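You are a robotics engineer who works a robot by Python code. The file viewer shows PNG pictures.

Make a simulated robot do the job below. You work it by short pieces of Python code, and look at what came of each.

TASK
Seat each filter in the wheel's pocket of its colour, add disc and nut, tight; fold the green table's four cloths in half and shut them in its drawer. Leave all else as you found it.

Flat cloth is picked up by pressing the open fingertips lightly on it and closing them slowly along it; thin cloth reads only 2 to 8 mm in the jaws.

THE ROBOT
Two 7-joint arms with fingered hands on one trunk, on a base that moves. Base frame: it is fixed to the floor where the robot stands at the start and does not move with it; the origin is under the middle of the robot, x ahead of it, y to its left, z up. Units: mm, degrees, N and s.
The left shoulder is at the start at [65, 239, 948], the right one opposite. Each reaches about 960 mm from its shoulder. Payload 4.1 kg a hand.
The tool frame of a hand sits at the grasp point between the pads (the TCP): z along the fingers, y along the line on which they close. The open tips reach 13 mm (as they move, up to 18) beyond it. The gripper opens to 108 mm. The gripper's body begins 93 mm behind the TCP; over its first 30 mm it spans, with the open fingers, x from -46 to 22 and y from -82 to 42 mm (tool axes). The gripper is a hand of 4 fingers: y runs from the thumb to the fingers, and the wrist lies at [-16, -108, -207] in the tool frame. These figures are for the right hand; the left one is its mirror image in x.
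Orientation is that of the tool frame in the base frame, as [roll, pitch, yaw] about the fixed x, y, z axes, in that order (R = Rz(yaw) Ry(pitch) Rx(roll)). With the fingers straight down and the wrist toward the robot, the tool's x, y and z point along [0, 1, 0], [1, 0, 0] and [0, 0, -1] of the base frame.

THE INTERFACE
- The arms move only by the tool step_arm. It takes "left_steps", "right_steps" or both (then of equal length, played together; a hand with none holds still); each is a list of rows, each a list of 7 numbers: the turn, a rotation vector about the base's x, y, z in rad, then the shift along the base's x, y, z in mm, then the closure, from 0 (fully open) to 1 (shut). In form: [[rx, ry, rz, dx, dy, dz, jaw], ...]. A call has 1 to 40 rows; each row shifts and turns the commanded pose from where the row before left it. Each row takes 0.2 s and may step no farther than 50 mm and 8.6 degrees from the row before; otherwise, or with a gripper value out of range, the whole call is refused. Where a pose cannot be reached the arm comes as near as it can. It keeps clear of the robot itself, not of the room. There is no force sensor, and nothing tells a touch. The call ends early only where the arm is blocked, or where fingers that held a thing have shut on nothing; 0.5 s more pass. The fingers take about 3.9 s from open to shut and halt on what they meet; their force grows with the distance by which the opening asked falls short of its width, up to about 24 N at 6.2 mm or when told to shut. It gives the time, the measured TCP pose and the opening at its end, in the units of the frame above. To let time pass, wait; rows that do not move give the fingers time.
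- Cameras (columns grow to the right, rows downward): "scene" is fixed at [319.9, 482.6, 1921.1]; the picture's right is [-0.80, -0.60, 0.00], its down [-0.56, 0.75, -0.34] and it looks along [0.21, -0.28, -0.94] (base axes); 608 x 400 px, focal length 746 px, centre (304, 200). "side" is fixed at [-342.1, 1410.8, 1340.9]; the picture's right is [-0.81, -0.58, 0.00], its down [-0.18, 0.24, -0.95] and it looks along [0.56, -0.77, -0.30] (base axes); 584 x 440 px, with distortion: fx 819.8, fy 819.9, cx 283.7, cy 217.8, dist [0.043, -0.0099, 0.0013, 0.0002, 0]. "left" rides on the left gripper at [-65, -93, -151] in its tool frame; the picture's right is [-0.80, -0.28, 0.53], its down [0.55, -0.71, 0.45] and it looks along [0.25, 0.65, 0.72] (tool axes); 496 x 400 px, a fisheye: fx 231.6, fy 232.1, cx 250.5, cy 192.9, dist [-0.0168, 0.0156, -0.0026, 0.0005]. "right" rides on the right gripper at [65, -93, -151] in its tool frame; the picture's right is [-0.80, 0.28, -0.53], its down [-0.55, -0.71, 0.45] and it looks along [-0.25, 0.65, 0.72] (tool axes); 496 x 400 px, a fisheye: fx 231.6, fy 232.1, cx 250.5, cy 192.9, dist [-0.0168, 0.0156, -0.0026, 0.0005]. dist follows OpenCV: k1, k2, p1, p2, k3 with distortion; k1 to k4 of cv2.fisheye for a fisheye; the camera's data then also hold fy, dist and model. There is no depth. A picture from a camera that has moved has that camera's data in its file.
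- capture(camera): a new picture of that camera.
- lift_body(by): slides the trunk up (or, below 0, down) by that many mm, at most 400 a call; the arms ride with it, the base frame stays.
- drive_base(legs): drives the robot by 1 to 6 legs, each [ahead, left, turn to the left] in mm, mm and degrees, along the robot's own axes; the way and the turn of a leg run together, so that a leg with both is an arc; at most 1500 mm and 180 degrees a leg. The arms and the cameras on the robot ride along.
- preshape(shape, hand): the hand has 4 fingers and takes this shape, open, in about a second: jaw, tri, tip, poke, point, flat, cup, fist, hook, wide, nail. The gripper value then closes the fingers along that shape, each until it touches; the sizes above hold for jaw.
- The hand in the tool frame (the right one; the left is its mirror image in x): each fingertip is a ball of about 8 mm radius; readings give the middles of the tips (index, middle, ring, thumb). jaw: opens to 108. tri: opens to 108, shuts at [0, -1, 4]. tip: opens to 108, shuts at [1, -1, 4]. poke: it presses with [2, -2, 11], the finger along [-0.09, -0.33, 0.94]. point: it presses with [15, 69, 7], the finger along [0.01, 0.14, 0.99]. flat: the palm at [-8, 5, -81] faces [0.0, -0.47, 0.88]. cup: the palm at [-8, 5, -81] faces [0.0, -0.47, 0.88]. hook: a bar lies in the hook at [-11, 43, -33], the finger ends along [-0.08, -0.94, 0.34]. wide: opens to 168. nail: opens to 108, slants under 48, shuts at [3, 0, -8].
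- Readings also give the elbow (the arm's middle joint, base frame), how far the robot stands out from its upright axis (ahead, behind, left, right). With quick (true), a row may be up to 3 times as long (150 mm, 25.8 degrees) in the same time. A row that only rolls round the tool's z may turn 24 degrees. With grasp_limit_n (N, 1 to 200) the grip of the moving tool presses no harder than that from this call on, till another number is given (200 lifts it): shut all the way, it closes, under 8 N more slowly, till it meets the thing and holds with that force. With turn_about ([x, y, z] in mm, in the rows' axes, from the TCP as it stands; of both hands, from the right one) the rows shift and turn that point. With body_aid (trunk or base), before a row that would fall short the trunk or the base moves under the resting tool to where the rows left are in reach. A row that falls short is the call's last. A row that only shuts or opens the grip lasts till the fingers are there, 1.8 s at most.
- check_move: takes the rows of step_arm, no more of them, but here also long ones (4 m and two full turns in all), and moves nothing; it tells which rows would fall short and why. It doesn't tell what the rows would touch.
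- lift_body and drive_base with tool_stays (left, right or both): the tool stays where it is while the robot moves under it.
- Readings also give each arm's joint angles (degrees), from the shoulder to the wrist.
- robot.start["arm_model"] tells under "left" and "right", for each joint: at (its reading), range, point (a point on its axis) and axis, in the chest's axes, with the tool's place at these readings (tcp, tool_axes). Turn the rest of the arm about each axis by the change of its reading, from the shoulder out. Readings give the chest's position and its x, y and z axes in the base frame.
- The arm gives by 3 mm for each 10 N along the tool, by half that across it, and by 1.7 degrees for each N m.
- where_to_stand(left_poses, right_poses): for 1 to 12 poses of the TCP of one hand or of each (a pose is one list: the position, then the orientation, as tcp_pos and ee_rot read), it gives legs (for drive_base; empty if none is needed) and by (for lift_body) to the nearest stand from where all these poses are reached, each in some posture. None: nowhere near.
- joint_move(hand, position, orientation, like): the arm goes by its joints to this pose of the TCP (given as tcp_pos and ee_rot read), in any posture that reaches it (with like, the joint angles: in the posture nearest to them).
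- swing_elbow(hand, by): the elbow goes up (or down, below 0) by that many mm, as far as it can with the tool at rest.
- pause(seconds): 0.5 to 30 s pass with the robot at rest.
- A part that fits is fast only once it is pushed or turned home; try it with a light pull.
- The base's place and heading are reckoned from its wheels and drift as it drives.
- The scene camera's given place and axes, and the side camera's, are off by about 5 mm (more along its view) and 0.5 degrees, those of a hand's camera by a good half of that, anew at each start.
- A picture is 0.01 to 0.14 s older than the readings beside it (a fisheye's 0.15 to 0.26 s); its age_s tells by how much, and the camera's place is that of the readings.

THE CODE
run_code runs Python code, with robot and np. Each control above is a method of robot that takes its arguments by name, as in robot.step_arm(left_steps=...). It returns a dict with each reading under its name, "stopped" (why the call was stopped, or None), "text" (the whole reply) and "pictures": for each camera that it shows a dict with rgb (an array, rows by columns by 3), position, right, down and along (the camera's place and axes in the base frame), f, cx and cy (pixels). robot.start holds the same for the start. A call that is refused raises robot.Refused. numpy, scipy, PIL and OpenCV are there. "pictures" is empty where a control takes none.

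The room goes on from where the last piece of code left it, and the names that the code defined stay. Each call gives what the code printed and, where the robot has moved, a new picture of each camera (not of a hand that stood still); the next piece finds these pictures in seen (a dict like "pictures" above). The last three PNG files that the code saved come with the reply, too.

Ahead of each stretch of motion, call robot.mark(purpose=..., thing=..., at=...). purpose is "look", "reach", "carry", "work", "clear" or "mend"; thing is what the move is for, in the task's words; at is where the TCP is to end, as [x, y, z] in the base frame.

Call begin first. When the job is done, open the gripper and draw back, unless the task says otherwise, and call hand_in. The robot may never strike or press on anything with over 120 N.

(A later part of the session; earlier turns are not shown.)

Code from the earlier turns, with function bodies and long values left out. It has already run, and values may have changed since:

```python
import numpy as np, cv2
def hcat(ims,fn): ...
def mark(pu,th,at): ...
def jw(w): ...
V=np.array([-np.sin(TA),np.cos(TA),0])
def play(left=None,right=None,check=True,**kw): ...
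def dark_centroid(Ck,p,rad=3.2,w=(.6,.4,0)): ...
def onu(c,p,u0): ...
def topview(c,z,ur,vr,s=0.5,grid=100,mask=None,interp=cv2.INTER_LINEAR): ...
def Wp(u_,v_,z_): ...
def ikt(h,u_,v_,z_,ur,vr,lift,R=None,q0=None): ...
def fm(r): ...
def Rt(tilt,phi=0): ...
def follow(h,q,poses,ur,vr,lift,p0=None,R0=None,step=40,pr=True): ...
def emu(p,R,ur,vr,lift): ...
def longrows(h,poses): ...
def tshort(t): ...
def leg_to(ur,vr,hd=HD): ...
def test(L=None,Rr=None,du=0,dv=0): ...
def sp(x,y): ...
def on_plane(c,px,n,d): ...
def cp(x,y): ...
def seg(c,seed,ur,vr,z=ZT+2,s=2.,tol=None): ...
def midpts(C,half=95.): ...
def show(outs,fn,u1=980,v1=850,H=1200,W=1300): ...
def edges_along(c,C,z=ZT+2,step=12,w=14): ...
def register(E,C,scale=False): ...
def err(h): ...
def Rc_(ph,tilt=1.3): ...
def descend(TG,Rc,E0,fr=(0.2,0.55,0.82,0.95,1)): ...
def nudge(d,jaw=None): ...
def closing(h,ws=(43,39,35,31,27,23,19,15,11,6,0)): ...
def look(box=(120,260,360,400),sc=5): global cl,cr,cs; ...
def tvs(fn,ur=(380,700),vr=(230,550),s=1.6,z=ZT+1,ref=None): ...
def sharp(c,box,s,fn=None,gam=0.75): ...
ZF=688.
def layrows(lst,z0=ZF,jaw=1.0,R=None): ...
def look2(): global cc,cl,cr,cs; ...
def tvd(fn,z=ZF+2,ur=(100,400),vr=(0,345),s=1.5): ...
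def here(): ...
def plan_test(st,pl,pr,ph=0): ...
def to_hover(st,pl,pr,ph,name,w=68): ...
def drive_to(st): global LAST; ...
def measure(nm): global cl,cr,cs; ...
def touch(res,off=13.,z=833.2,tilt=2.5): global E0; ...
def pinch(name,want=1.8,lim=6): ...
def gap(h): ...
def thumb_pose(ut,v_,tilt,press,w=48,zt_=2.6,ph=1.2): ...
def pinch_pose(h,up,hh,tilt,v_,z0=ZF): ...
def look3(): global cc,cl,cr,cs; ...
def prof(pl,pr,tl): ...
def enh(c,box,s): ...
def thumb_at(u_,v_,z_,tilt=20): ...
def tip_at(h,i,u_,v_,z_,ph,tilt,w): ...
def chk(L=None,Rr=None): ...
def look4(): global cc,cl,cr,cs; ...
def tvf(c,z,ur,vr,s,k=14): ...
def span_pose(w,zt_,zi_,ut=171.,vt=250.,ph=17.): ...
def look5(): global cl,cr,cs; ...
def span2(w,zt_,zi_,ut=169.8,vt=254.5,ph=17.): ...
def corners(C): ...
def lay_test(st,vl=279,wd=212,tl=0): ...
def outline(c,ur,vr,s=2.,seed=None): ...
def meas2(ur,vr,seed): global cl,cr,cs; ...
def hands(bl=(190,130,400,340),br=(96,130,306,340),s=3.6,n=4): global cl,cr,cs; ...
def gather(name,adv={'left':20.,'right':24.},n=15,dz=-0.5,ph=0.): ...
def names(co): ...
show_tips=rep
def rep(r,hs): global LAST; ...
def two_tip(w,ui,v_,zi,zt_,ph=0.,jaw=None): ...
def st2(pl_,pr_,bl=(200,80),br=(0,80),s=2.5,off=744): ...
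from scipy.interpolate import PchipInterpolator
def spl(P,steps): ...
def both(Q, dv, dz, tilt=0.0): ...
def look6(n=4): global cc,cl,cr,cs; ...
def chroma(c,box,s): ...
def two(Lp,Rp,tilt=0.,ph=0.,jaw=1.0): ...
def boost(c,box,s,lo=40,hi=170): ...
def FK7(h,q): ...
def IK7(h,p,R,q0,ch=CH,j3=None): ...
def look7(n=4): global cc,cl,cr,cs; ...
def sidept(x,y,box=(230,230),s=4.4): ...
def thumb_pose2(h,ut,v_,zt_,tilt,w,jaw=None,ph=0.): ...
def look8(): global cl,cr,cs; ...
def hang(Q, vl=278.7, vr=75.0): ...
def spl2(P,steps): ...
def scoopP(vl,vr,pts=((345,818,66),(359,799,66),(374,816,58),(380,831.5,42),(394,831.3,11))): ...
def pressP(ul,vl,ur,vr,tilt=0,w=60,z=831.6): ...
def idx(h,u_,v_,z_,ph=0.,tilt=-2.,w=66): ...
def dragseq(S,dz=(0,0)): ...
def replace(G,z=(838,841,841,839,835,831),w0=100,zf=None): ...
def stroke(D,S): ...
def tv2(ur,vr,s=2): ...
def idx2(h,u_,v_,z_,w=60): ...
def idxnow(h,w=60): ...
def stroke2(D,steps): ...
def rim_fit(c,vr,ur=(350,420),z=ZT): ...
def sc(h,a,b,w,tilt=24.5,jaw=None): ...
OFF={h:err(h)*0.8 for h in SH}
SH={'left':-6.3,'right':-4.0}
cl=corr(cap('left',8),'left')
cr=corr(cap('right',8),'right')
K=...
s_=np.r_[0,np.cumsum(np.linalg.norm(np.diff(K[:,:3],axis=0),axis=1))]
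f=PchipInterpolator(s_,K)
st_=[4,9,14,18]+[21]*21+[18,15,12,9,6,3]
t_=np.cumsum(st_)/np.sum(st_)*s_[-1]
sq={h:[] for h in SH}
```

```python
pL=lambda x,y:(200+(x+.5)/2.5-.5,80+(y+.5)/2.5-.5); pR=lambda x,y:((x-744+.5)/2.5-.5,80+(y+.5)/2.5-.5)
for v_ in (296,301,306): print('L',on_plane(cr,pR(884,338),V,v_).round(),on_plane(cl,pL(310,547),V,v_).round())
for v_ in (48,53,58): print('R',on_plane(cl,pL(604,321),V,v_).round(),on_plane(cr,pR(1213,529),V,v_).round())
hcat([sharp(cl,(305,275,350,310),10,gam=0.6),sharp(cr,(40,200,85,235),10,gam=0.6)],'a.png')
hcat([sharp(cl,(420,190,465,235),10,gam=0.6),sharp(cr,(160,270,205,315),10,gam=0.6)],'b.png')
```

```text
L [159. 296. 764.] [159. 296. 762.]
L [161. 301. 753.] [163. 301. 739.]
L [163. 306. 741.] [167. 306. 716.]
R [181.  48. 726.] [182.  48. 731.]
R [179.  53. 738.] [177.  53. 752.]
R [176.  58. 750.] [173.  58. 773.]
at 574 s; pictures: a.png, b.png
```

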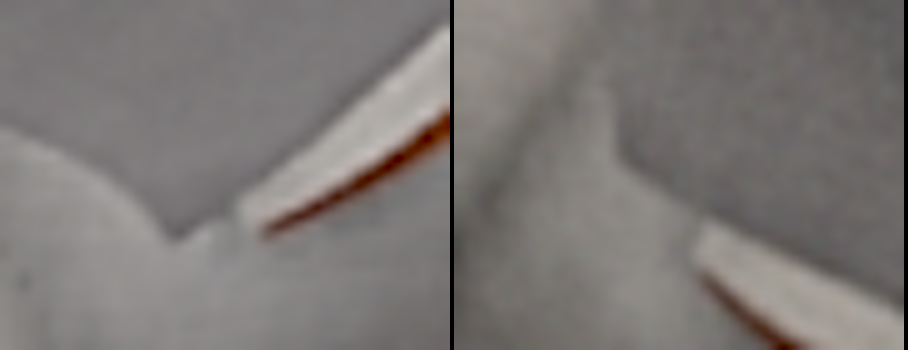

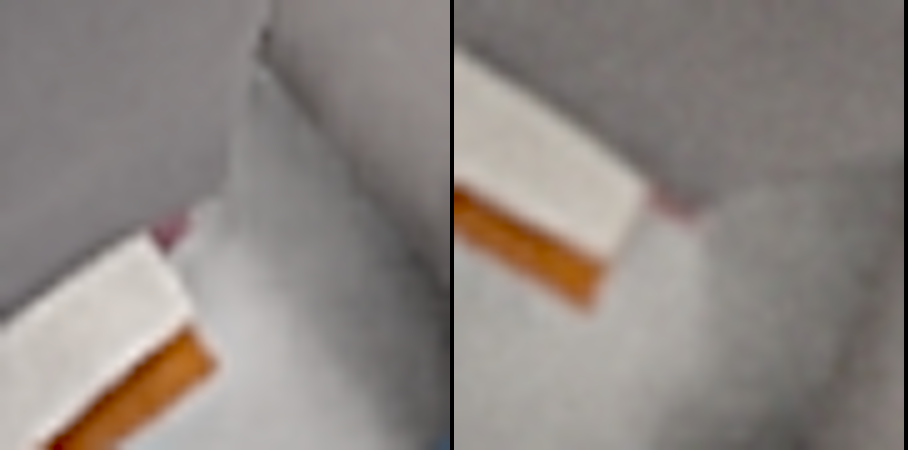

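```python
mark('work','grey cloth: fold in half in the drawer',Wp(196,181,ZF+42))
VL,VR=280.7,79.8
def lay(Q,dv=0.):
    s=hang([(a,ZF+b,0) for a,b in Q],VL+dv,VR+dv)
    return {h:[(p-OFF[h],R_,j) for p,R_,j in s[h]] for h in s}
play(**lay([(189,276),(187,269),(185,261),(184.5,253),(185.5,247),(189,243),(196,238),(206,231),(217,222),(229,210.5),(238,201.5)])); show_tips()
look6()
```

```text
left t 576.9 tcp [239.2 280.9 894.1] err [ 0.  -0.6  1.1] w 0.0 gap 13.2 elb [ 137.  630. 1184.]
right t 576.9 tcp [238.1  79.7 894. ] err [-0.4 -1.7  0.4] w 4.4 gap 15.6 elb [  -4. -231. 1182.]
left [-1.8, 5.8, 5.4] [-1.0, -7.3, 3.8] tcp [239.2 280.9 894.1] err [ 0.  -0.6  1.1] I [245.  279.1 888.7] T [231.9 279.9 890.3] gap 13.2
right [1.9, 6.7, 4.3] [0.7, -8.7, 2.5] tcp [238.1  79.7 894. ] err [-0.4 -1.7  0.4] I [244.8  81.6 889.7] T [229.4  80.5 891.5] gap 15.6
at 578 s; pictures: scene, right, left, side, h.png, s.png
```

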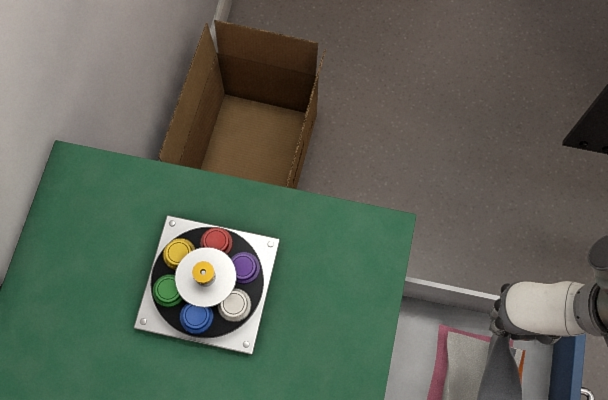

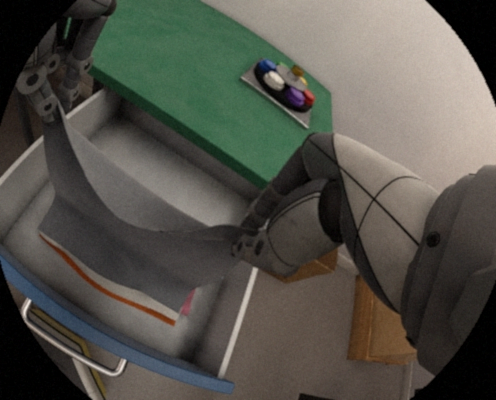

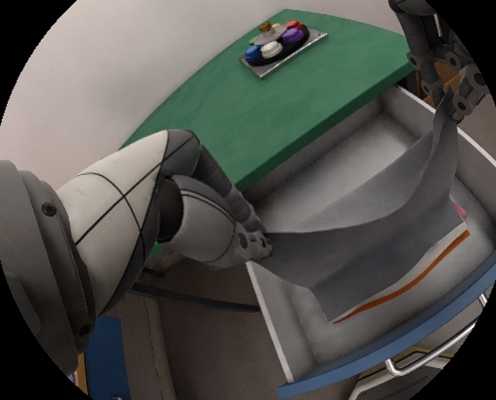

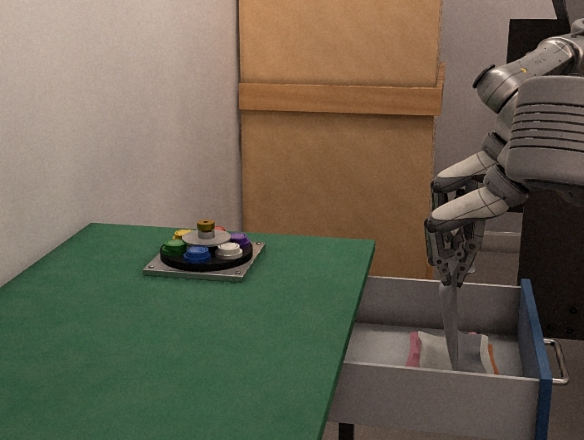

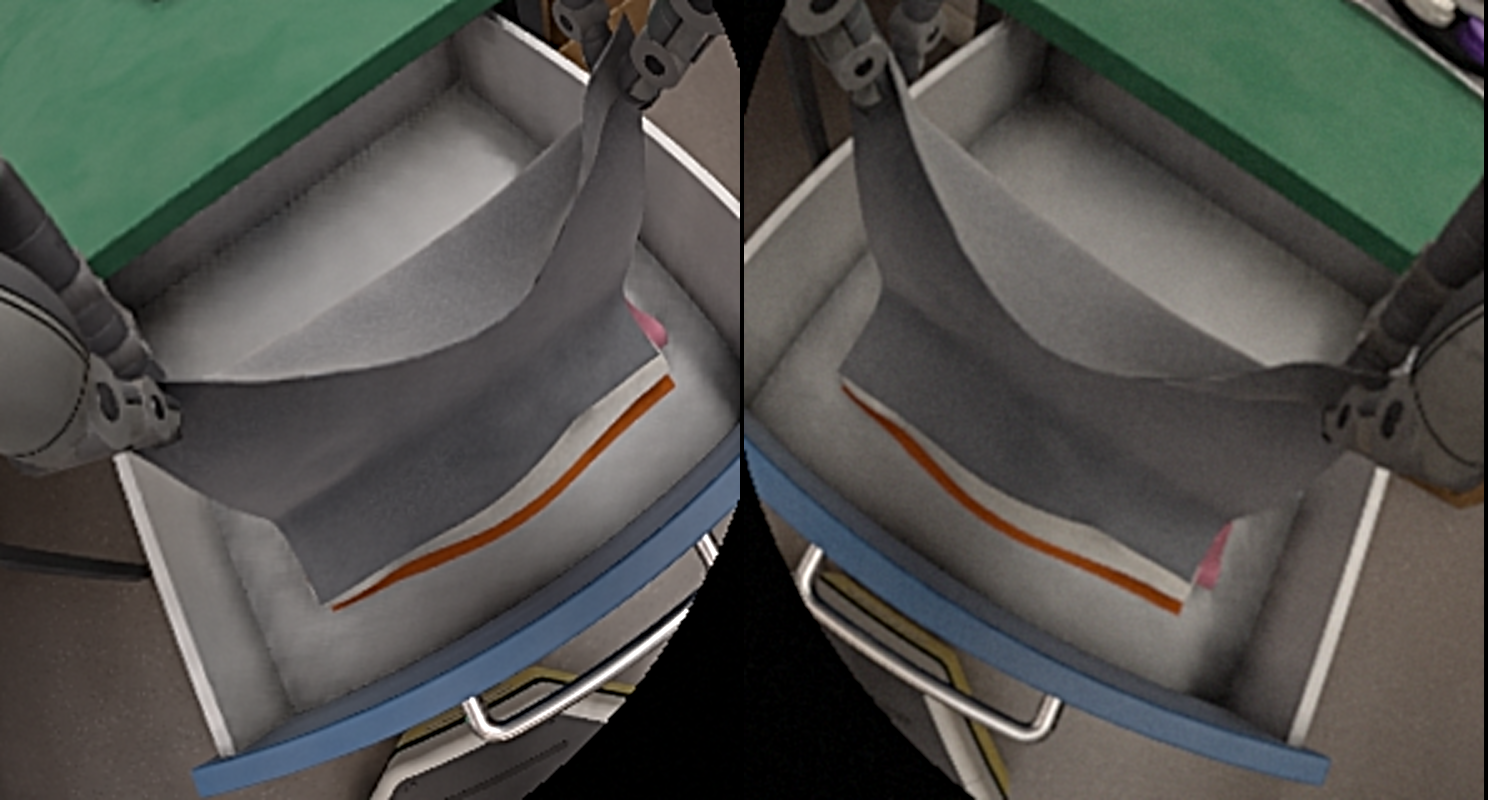

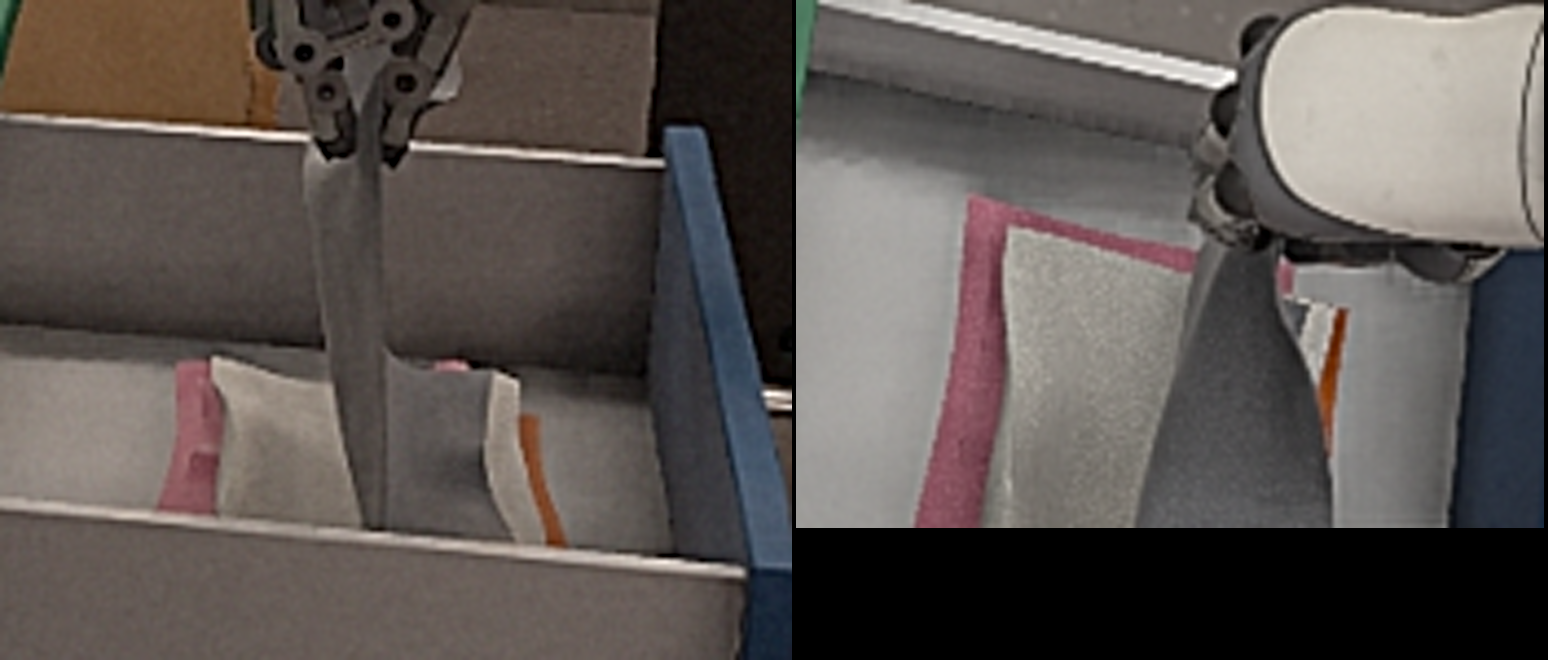

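```python
play(**lay([(243,196.5),(254,185),(267,171),(279,157),(289,143),(294,129),(292,116),(284,105),(272,95),(258,84),(245,73),(234,64),(226,58)])); show_tips()
look6()
```

```text
left t 583.6 tcp [226.7 280.4 751.1] err [-0.3 -1.3  1.6] w 0.0 gap 14.1 elb [ 147.  617. 1074.]
right t 583.6 tcp [226.1  79.7 750.2] err [-0.5 -1.7  0.1] w 4.4 gap 15.6 elb [  21. -222. 1103.]
left [-1.8, 5.8, 5.4] [-1.2, -8.3, 5.1] tcp [226.7 280.4 751.1] err [-0.3 -1.3  1.6] I [232.6 278.6 745.7] T [218.5 279.2 746. ] gap 14.1
right [1.9, 6.7, 4.3] [0.7, -8.7, 2.5] tcp [226.1  79.7 750.2] err [-0.5 -1.7  0.1] I [232.8  81.6 745.9] T [217.4  80.5 747.7] gap 15.6
at 585 s; pictures: scene, right, left, side, h.png, s.png
```

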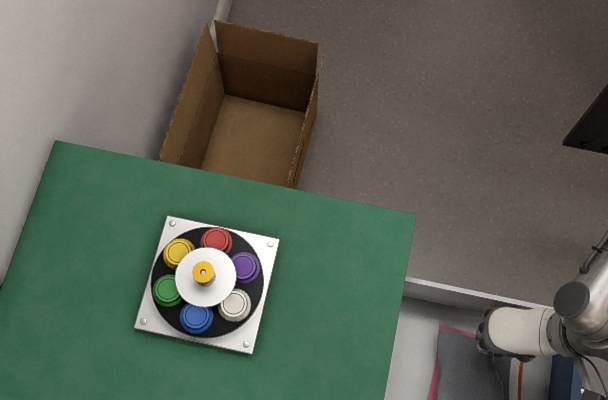

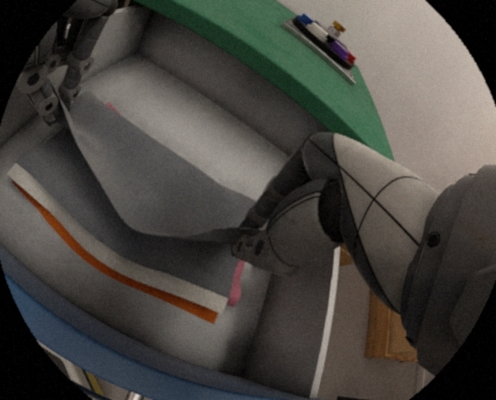

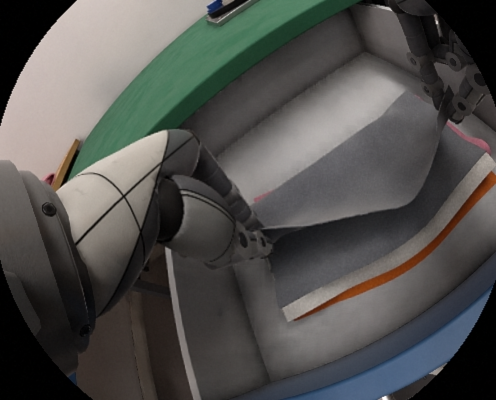

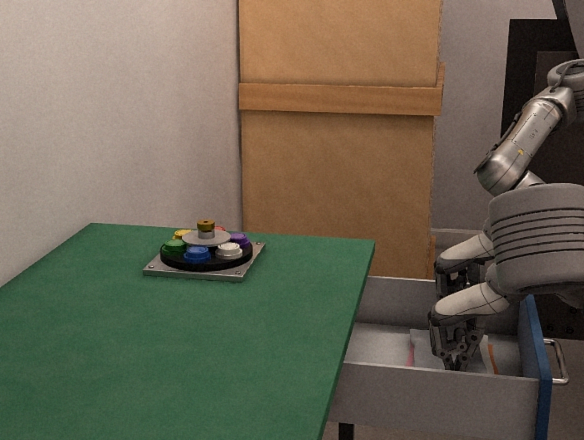

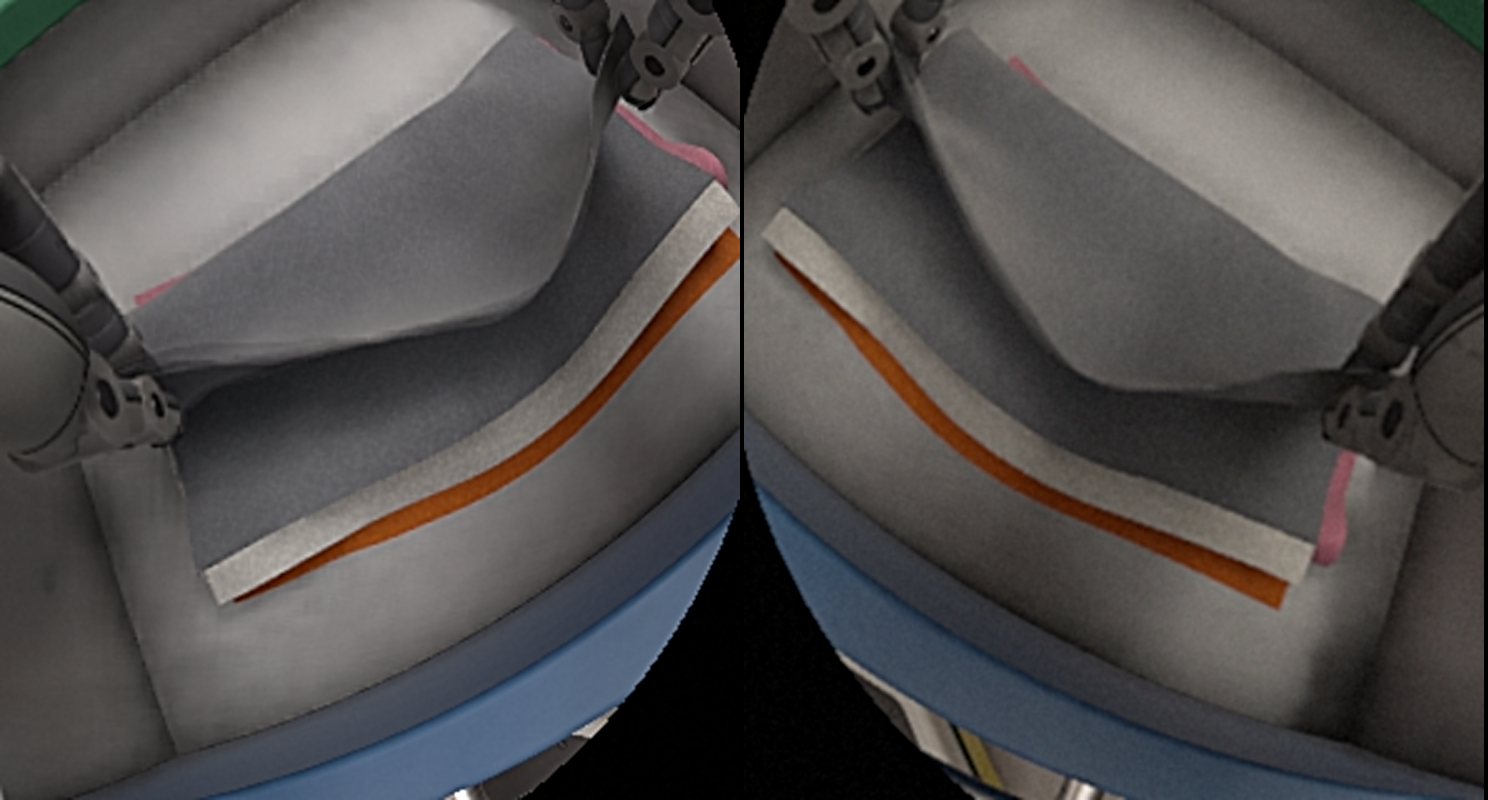

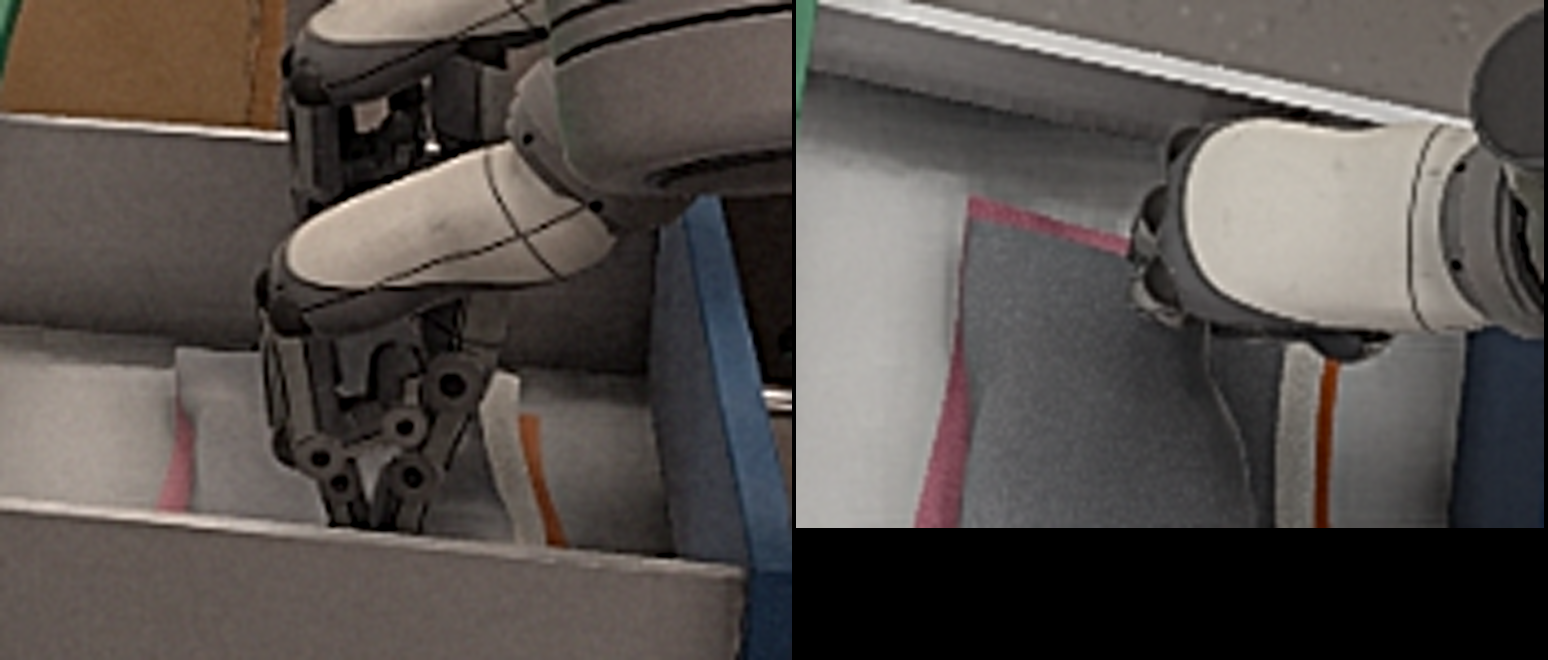

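```python
print('botL',st2((197,574),(777,203)),'botR',st2((713,179),(1316,544)))
print('whL',st2((222,604),(762,234)),'whR',st2((738,214),(1296,586)))
print('topmid',st2((520,305),(1100,386)),'foldL',st2((128,312),(966,30)))
hcat([sharp(cl,(225,195,325,275),7,gam=0.55),sharp(cr,(171,195,271,275),7,gam=0.55)],'a.png')
hcat([sharp(cl,(400,70,480,170),8,gam=0.55),sharp(cr,(26,70,106,170),8,gam=0.55)],'b.png')
```

```text
botL (array([177.5, 303.4, 703.2]), np.float64(1.3)) botR (array([186.9,  57.7, 706.6]), np.float64(0.3))
whL (array([164.2, 299.4, 701.1]), np.float64(0.6)) whR (array([170.6,  57. , 701. ]), np.float64(0.9))
topmid (array([203.1, 153.4, 695.4]), np.float64(0.7)) foldL (array([263.2, 275.2, 746.3]), np.float64(0.7))
at 585 s; pictures: a.png, b.png
```

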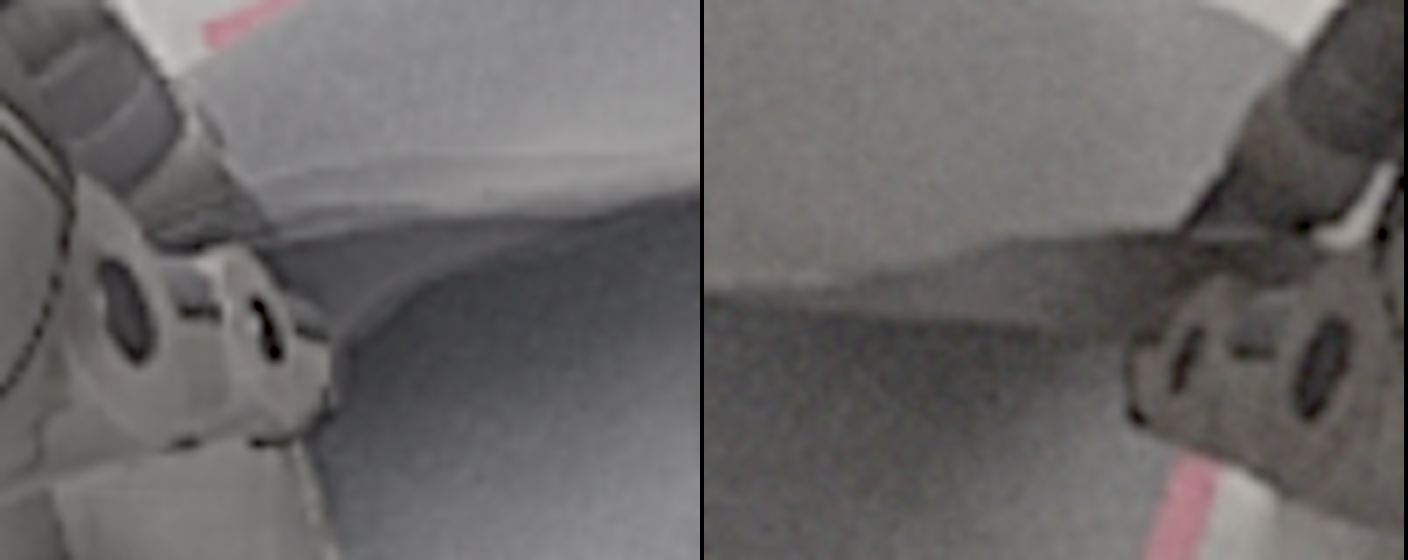

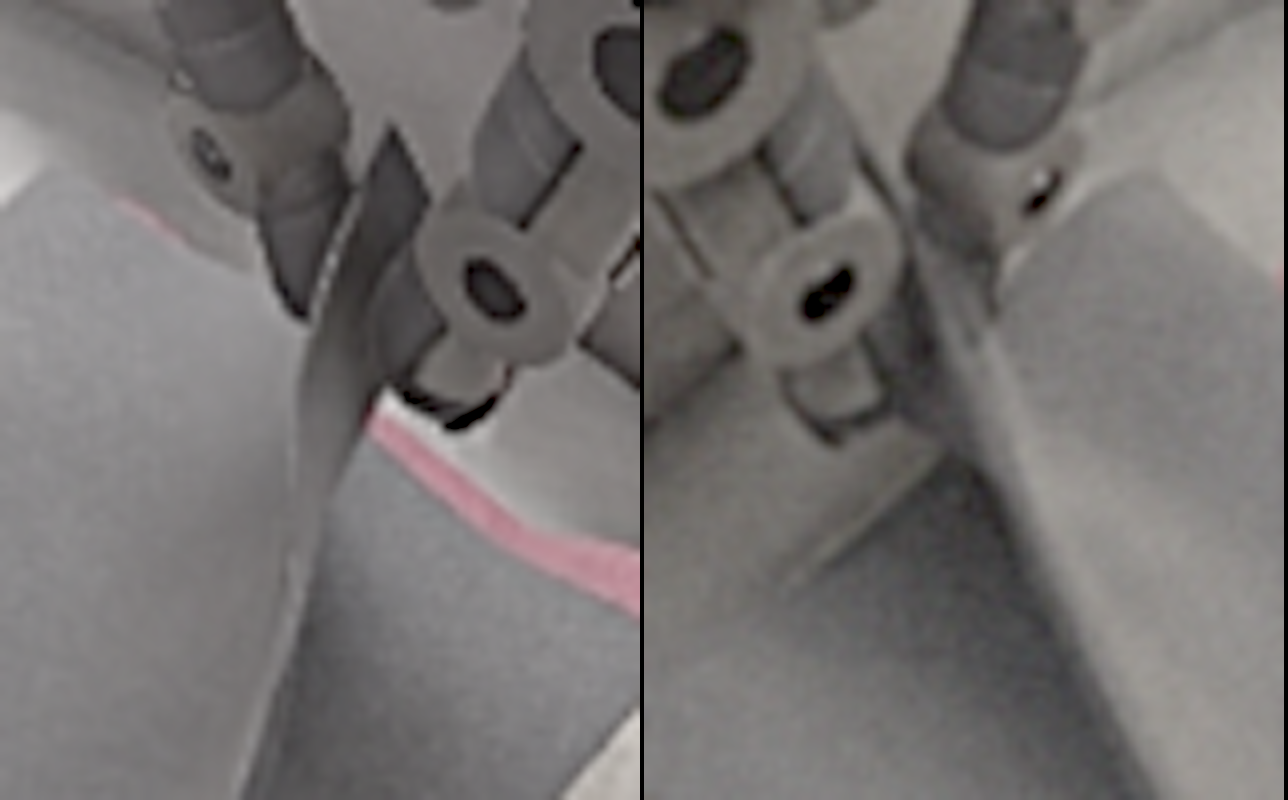

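```python
def lay2(QL,QR):
    a=lay(QL)['left']; b=lay(QR)['right']; return dict(left=a,right=b)
play(**lay2([(217,51),(208,44),(200,39),(196.5,36)],[(220,52),(215,46),(211,42),(208,39)])); show_tips()
look6(2)
```

```text
left t 587.8 tcp [197.6 280.5 728.9] err [ 0.  -1.   1.4] w 0.0 gap 13.7 elb [ 146.  611. 1055.]
right t 587.8 tcp [208.3  80.2 731.6] err [-0.4 -1.2  0.5] w 4.4 gap 15.6 elb [  18. -224. 1089.]
left [-1.7, 6.0, 4.7] [-1.4, -7.7, 4.3] tcp [197.6 280.5 728.9] err [ 0.  -1.   1.4] I [203.6 278.8 724.2] T [189.9 279.1 724.6] gap 13.7
right [1.9, 6.7, 4.3] [0.7, -8.7, 2.5] tcp [208.3  80.2 731.6] err [-0.4 -1.2  0.5] I [215.1  82.1 727.3] T [199.7  80.9 729.1] gap 15.6
at 589 s; pictures: scene, right, left, side, h.png, s.png
```

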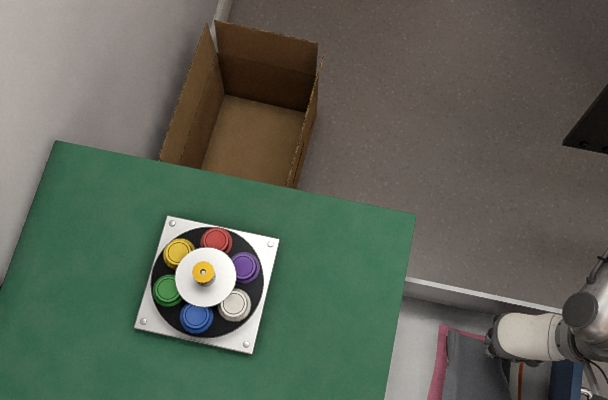

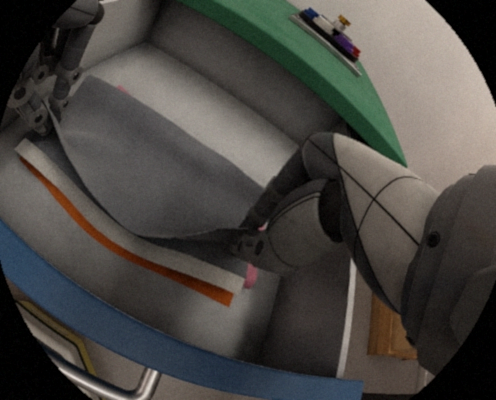

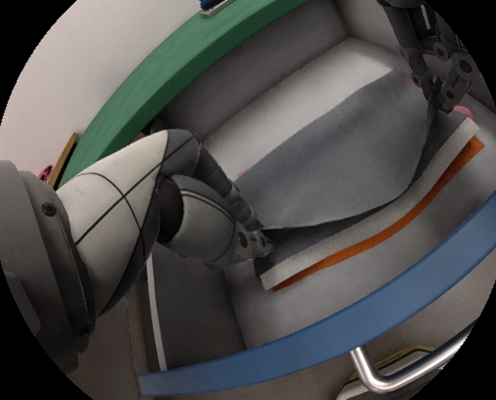

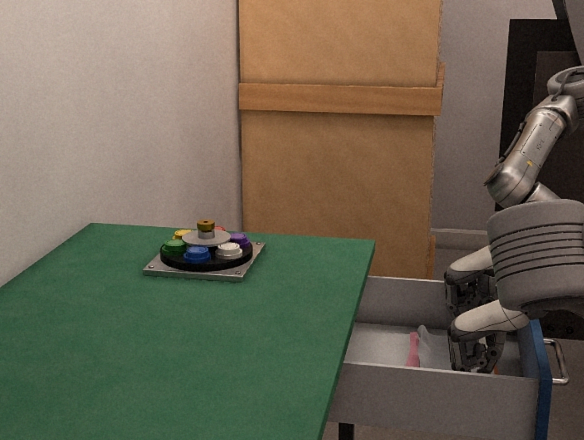

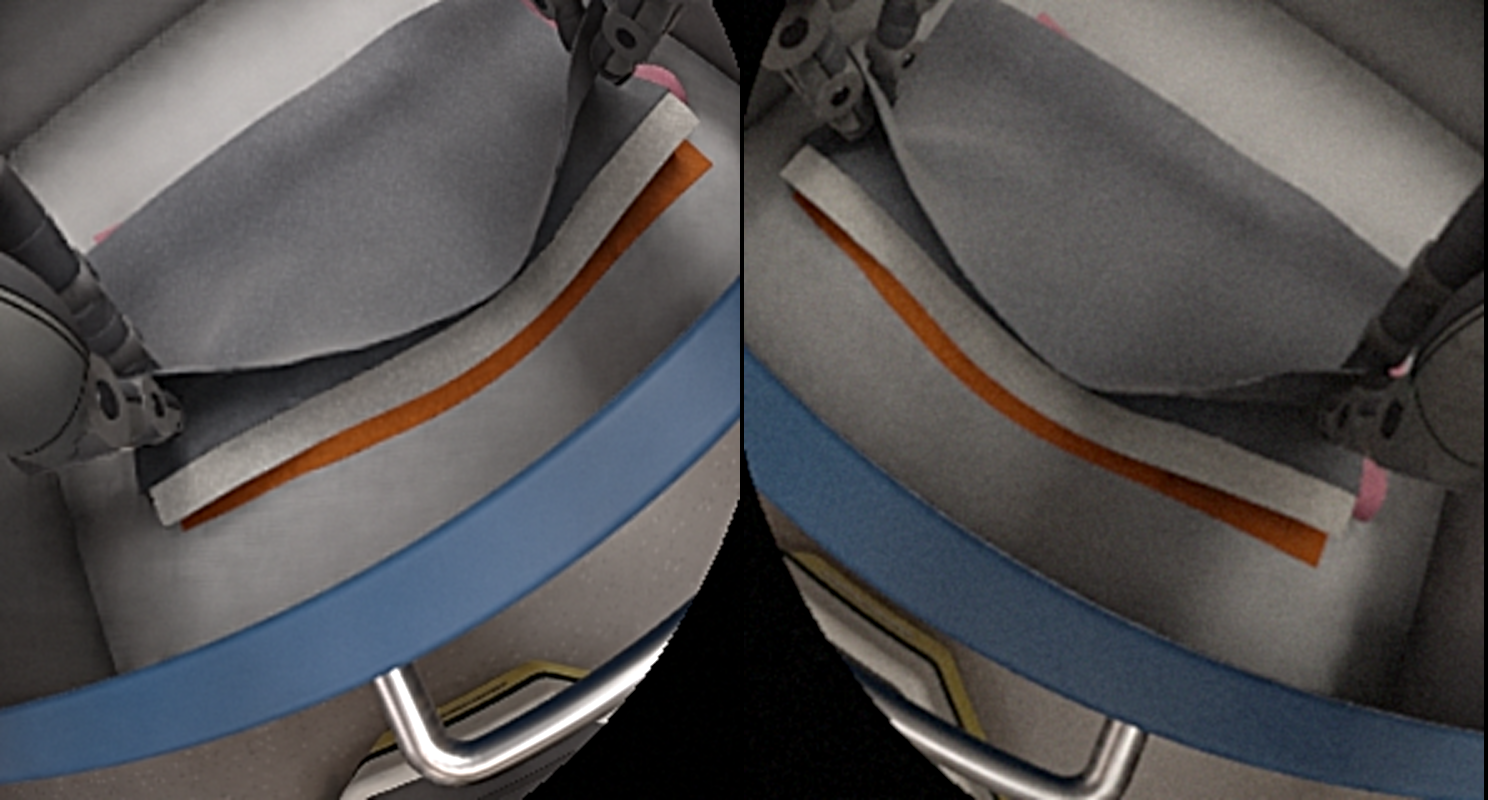

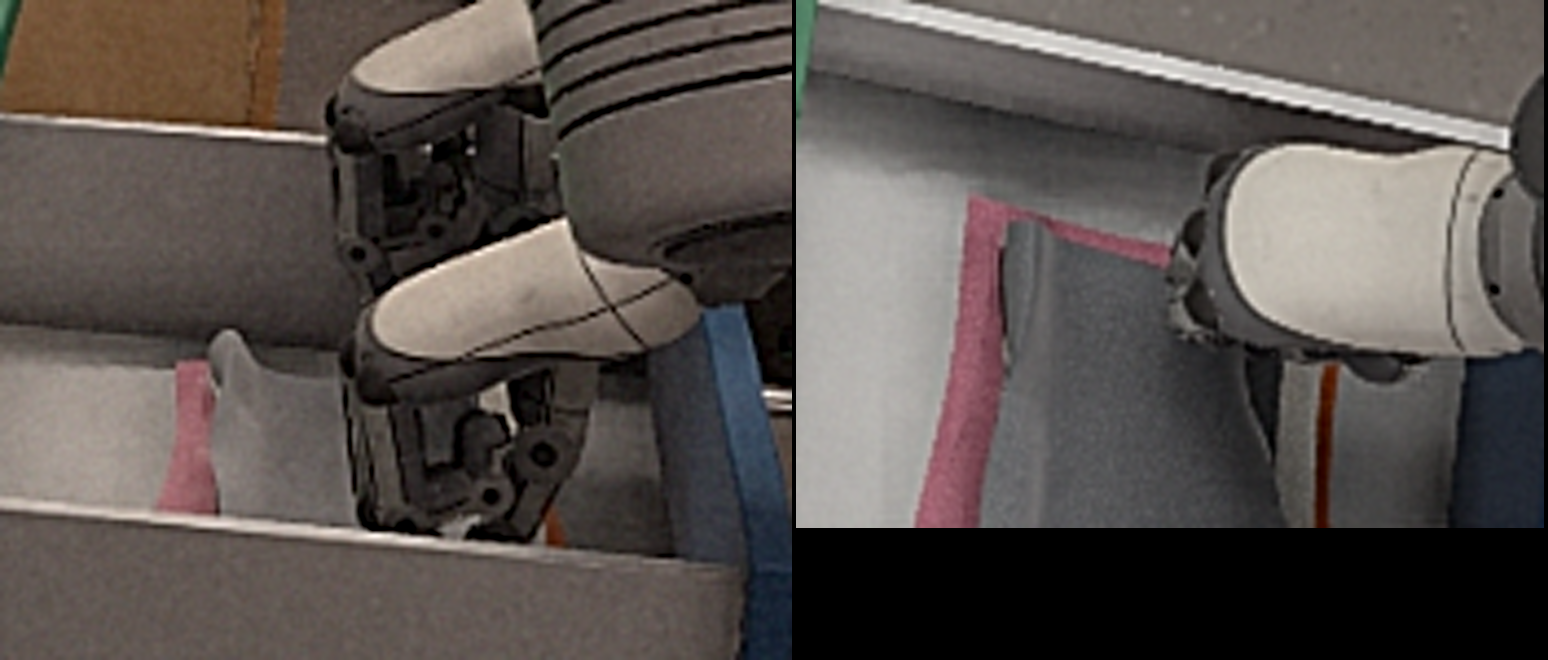

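```python
sq=lay2([(193.5,35)],[(203.5,37.5)])
mark('clear','grey cloth',Wp(200,181,790))
for h,v_,u_,z_ in (('left',VL,194.5,727.5),('right',VR,204.5,730)):
    sq[h]+=[(Wp(u_+du_,v_,z_+dz_)-OFF[h],Rt(0),jw(w)) for du_,dz_,w in ((0,0,12),(-1,1,22),(-2,2,32),(-2,3,42),(-2,4,50),(-2,5,58),(-2,7,62),(-2,14,62),(0,30,62),(4,54,62))]
play(**sq); show_tips()
look6()
```

```text
left t 592.1 tcp [198.1 280.5 781.8] err [-0.4 -1.2  1.3] w 63.6 gap 78.3 elb [ 148.  617. 1093.]
right t 592.1 tcp [208.2  80.2 783.8] err [-0.2 -1.   0.2] w 60.5 gap 78.0 elb [  10. -230. 1123.]
left [-0.3, 39.3, 3.5] [3.8, -38.9, 3.4] tcp [198.1 280.5 781.8] err [-0.4 -1.2  1.3] I [237.4 280.1 778.4] T [159.3 284.4 778.3] gap 78.3
right [-0.2, 38.9, 4.2] [-4.2, -39.0, 4.1] tcp [208.2  80.2 783.8] err [-0.2 -1.   0.2] I [247.1  80.  779.7] T [169.2  76.1 779.6] gap 78.0
at 592 s; pictures: scene, right, left, side, h.png, s.png
```

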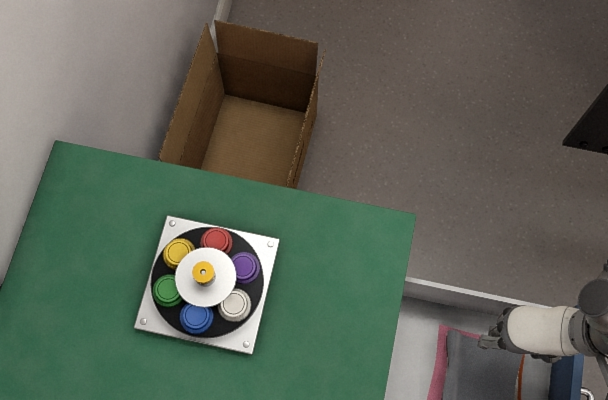

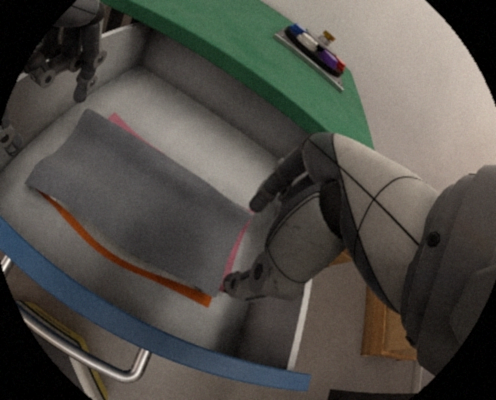

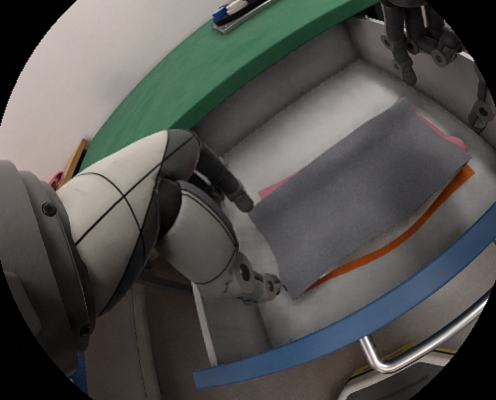

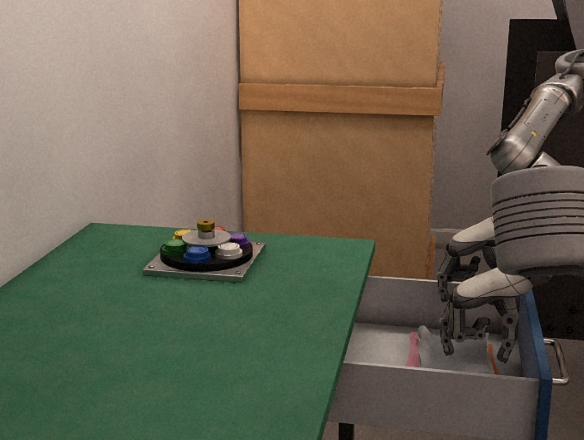

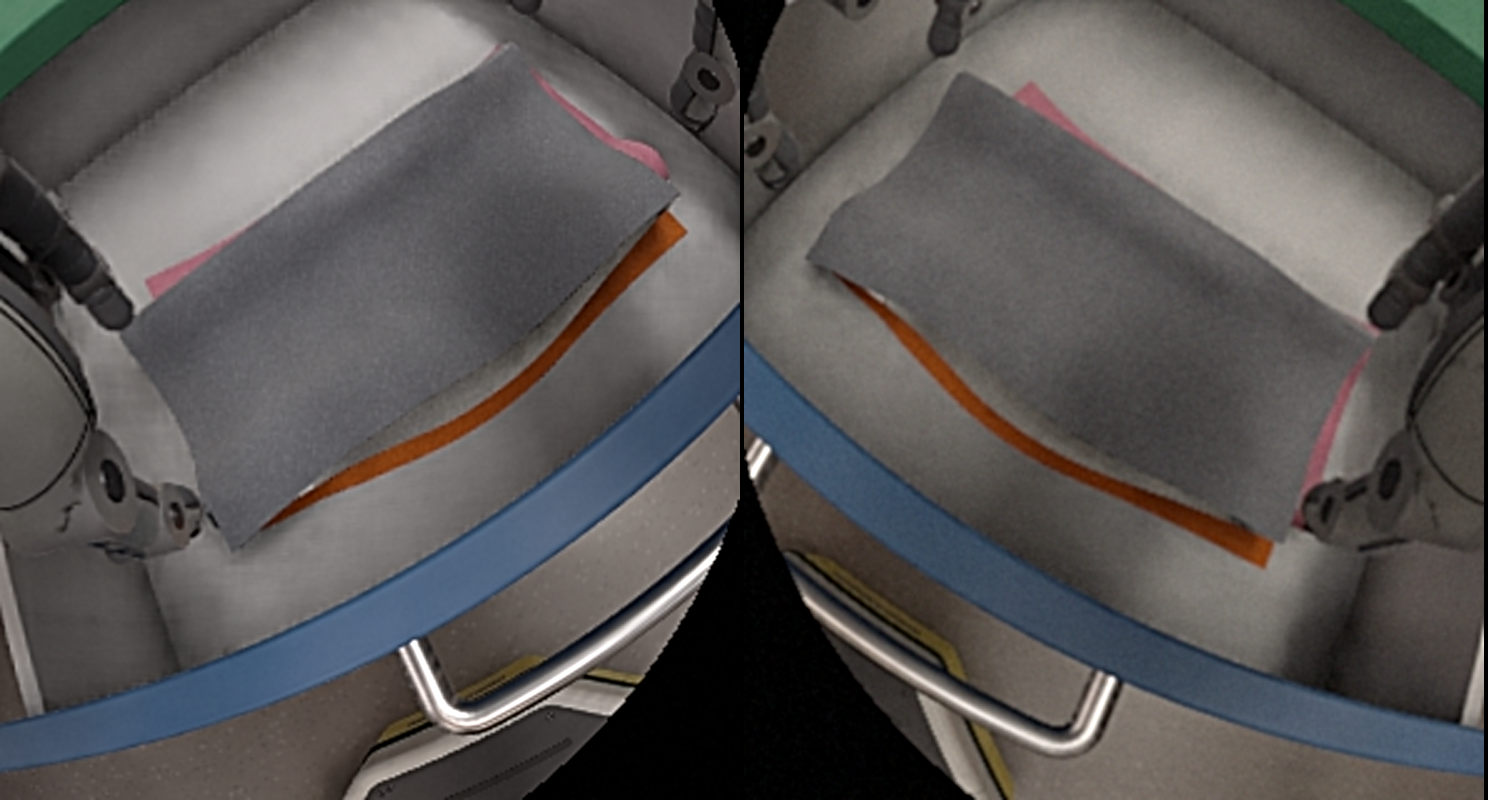

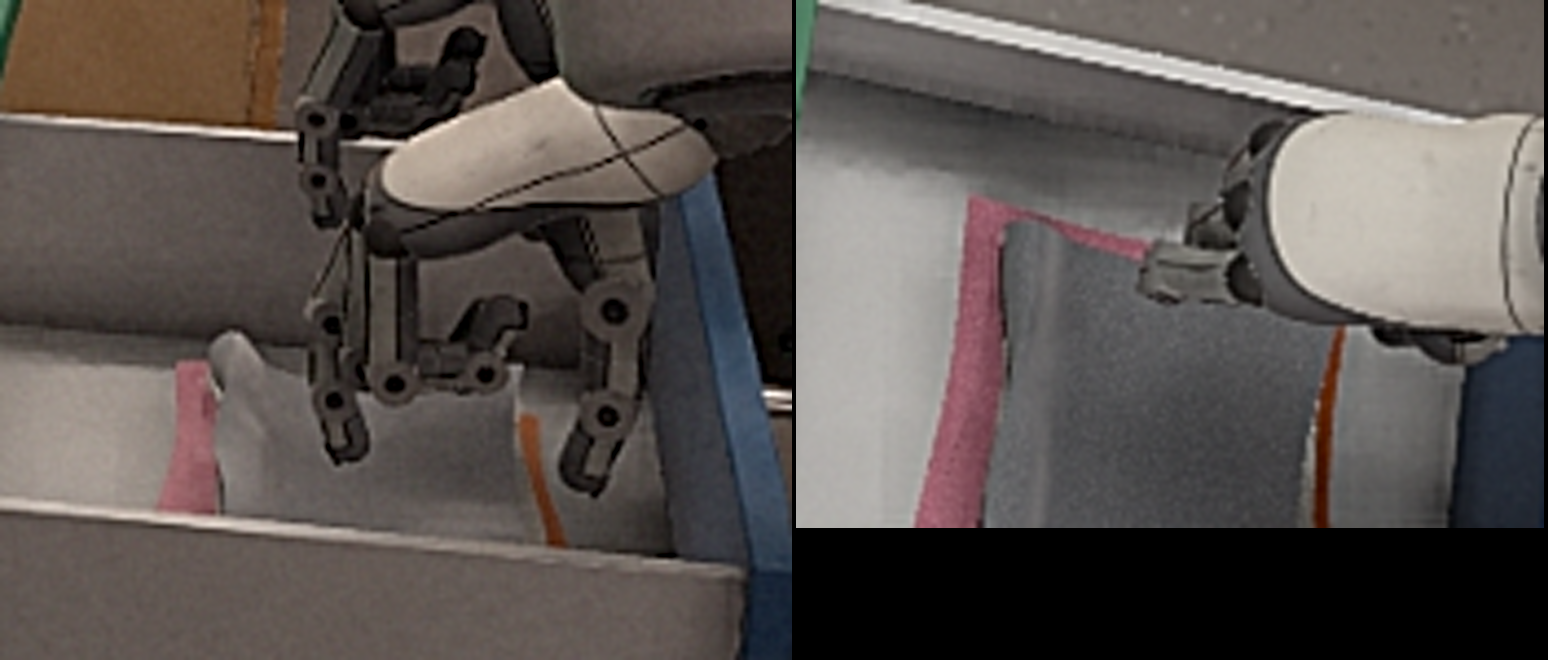

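```python
print('topL',st2((232,551),(806,260)),'topR',st2((680,194),(1283,541)))
print('foldL',st2((122,335),(962,72)),'foldR',st2((511,45),(1372,340)))
hcat([sharp(cl,(265,260,325,315),10,gam=0.6),sharp(cr,(15,150,75,205),10,gam=0.6)],'a.png')
hcat([sharp(cl,(430,125,490,185),10,gam=0.6),sharp(cr,(175,260,235,320),10,gam=0.6)],'b.png')
print('front',st2((0,737),(744,342)))
print('handle',st2((405,650),(772,443)))
```

```text
topL (array([158.9, 300. , 698.1]), np.float64(1.3)) topR (array([167.7,  65. , 724.4]), np.float64(0.2))
foldL (array([270.2, 302.4, 722.5]), np.float64(0.6)) foldR (array([280.2,  57.6, 720.1]), np.float64(1.5))
front (array([ 109.7,   19.4, 1125.1]), np.float64(887.3))
handle (array([ 92.3, 249.6, 716.7]), np.float64(0.1))
at 592 s; pictures: a.png, b.png
```

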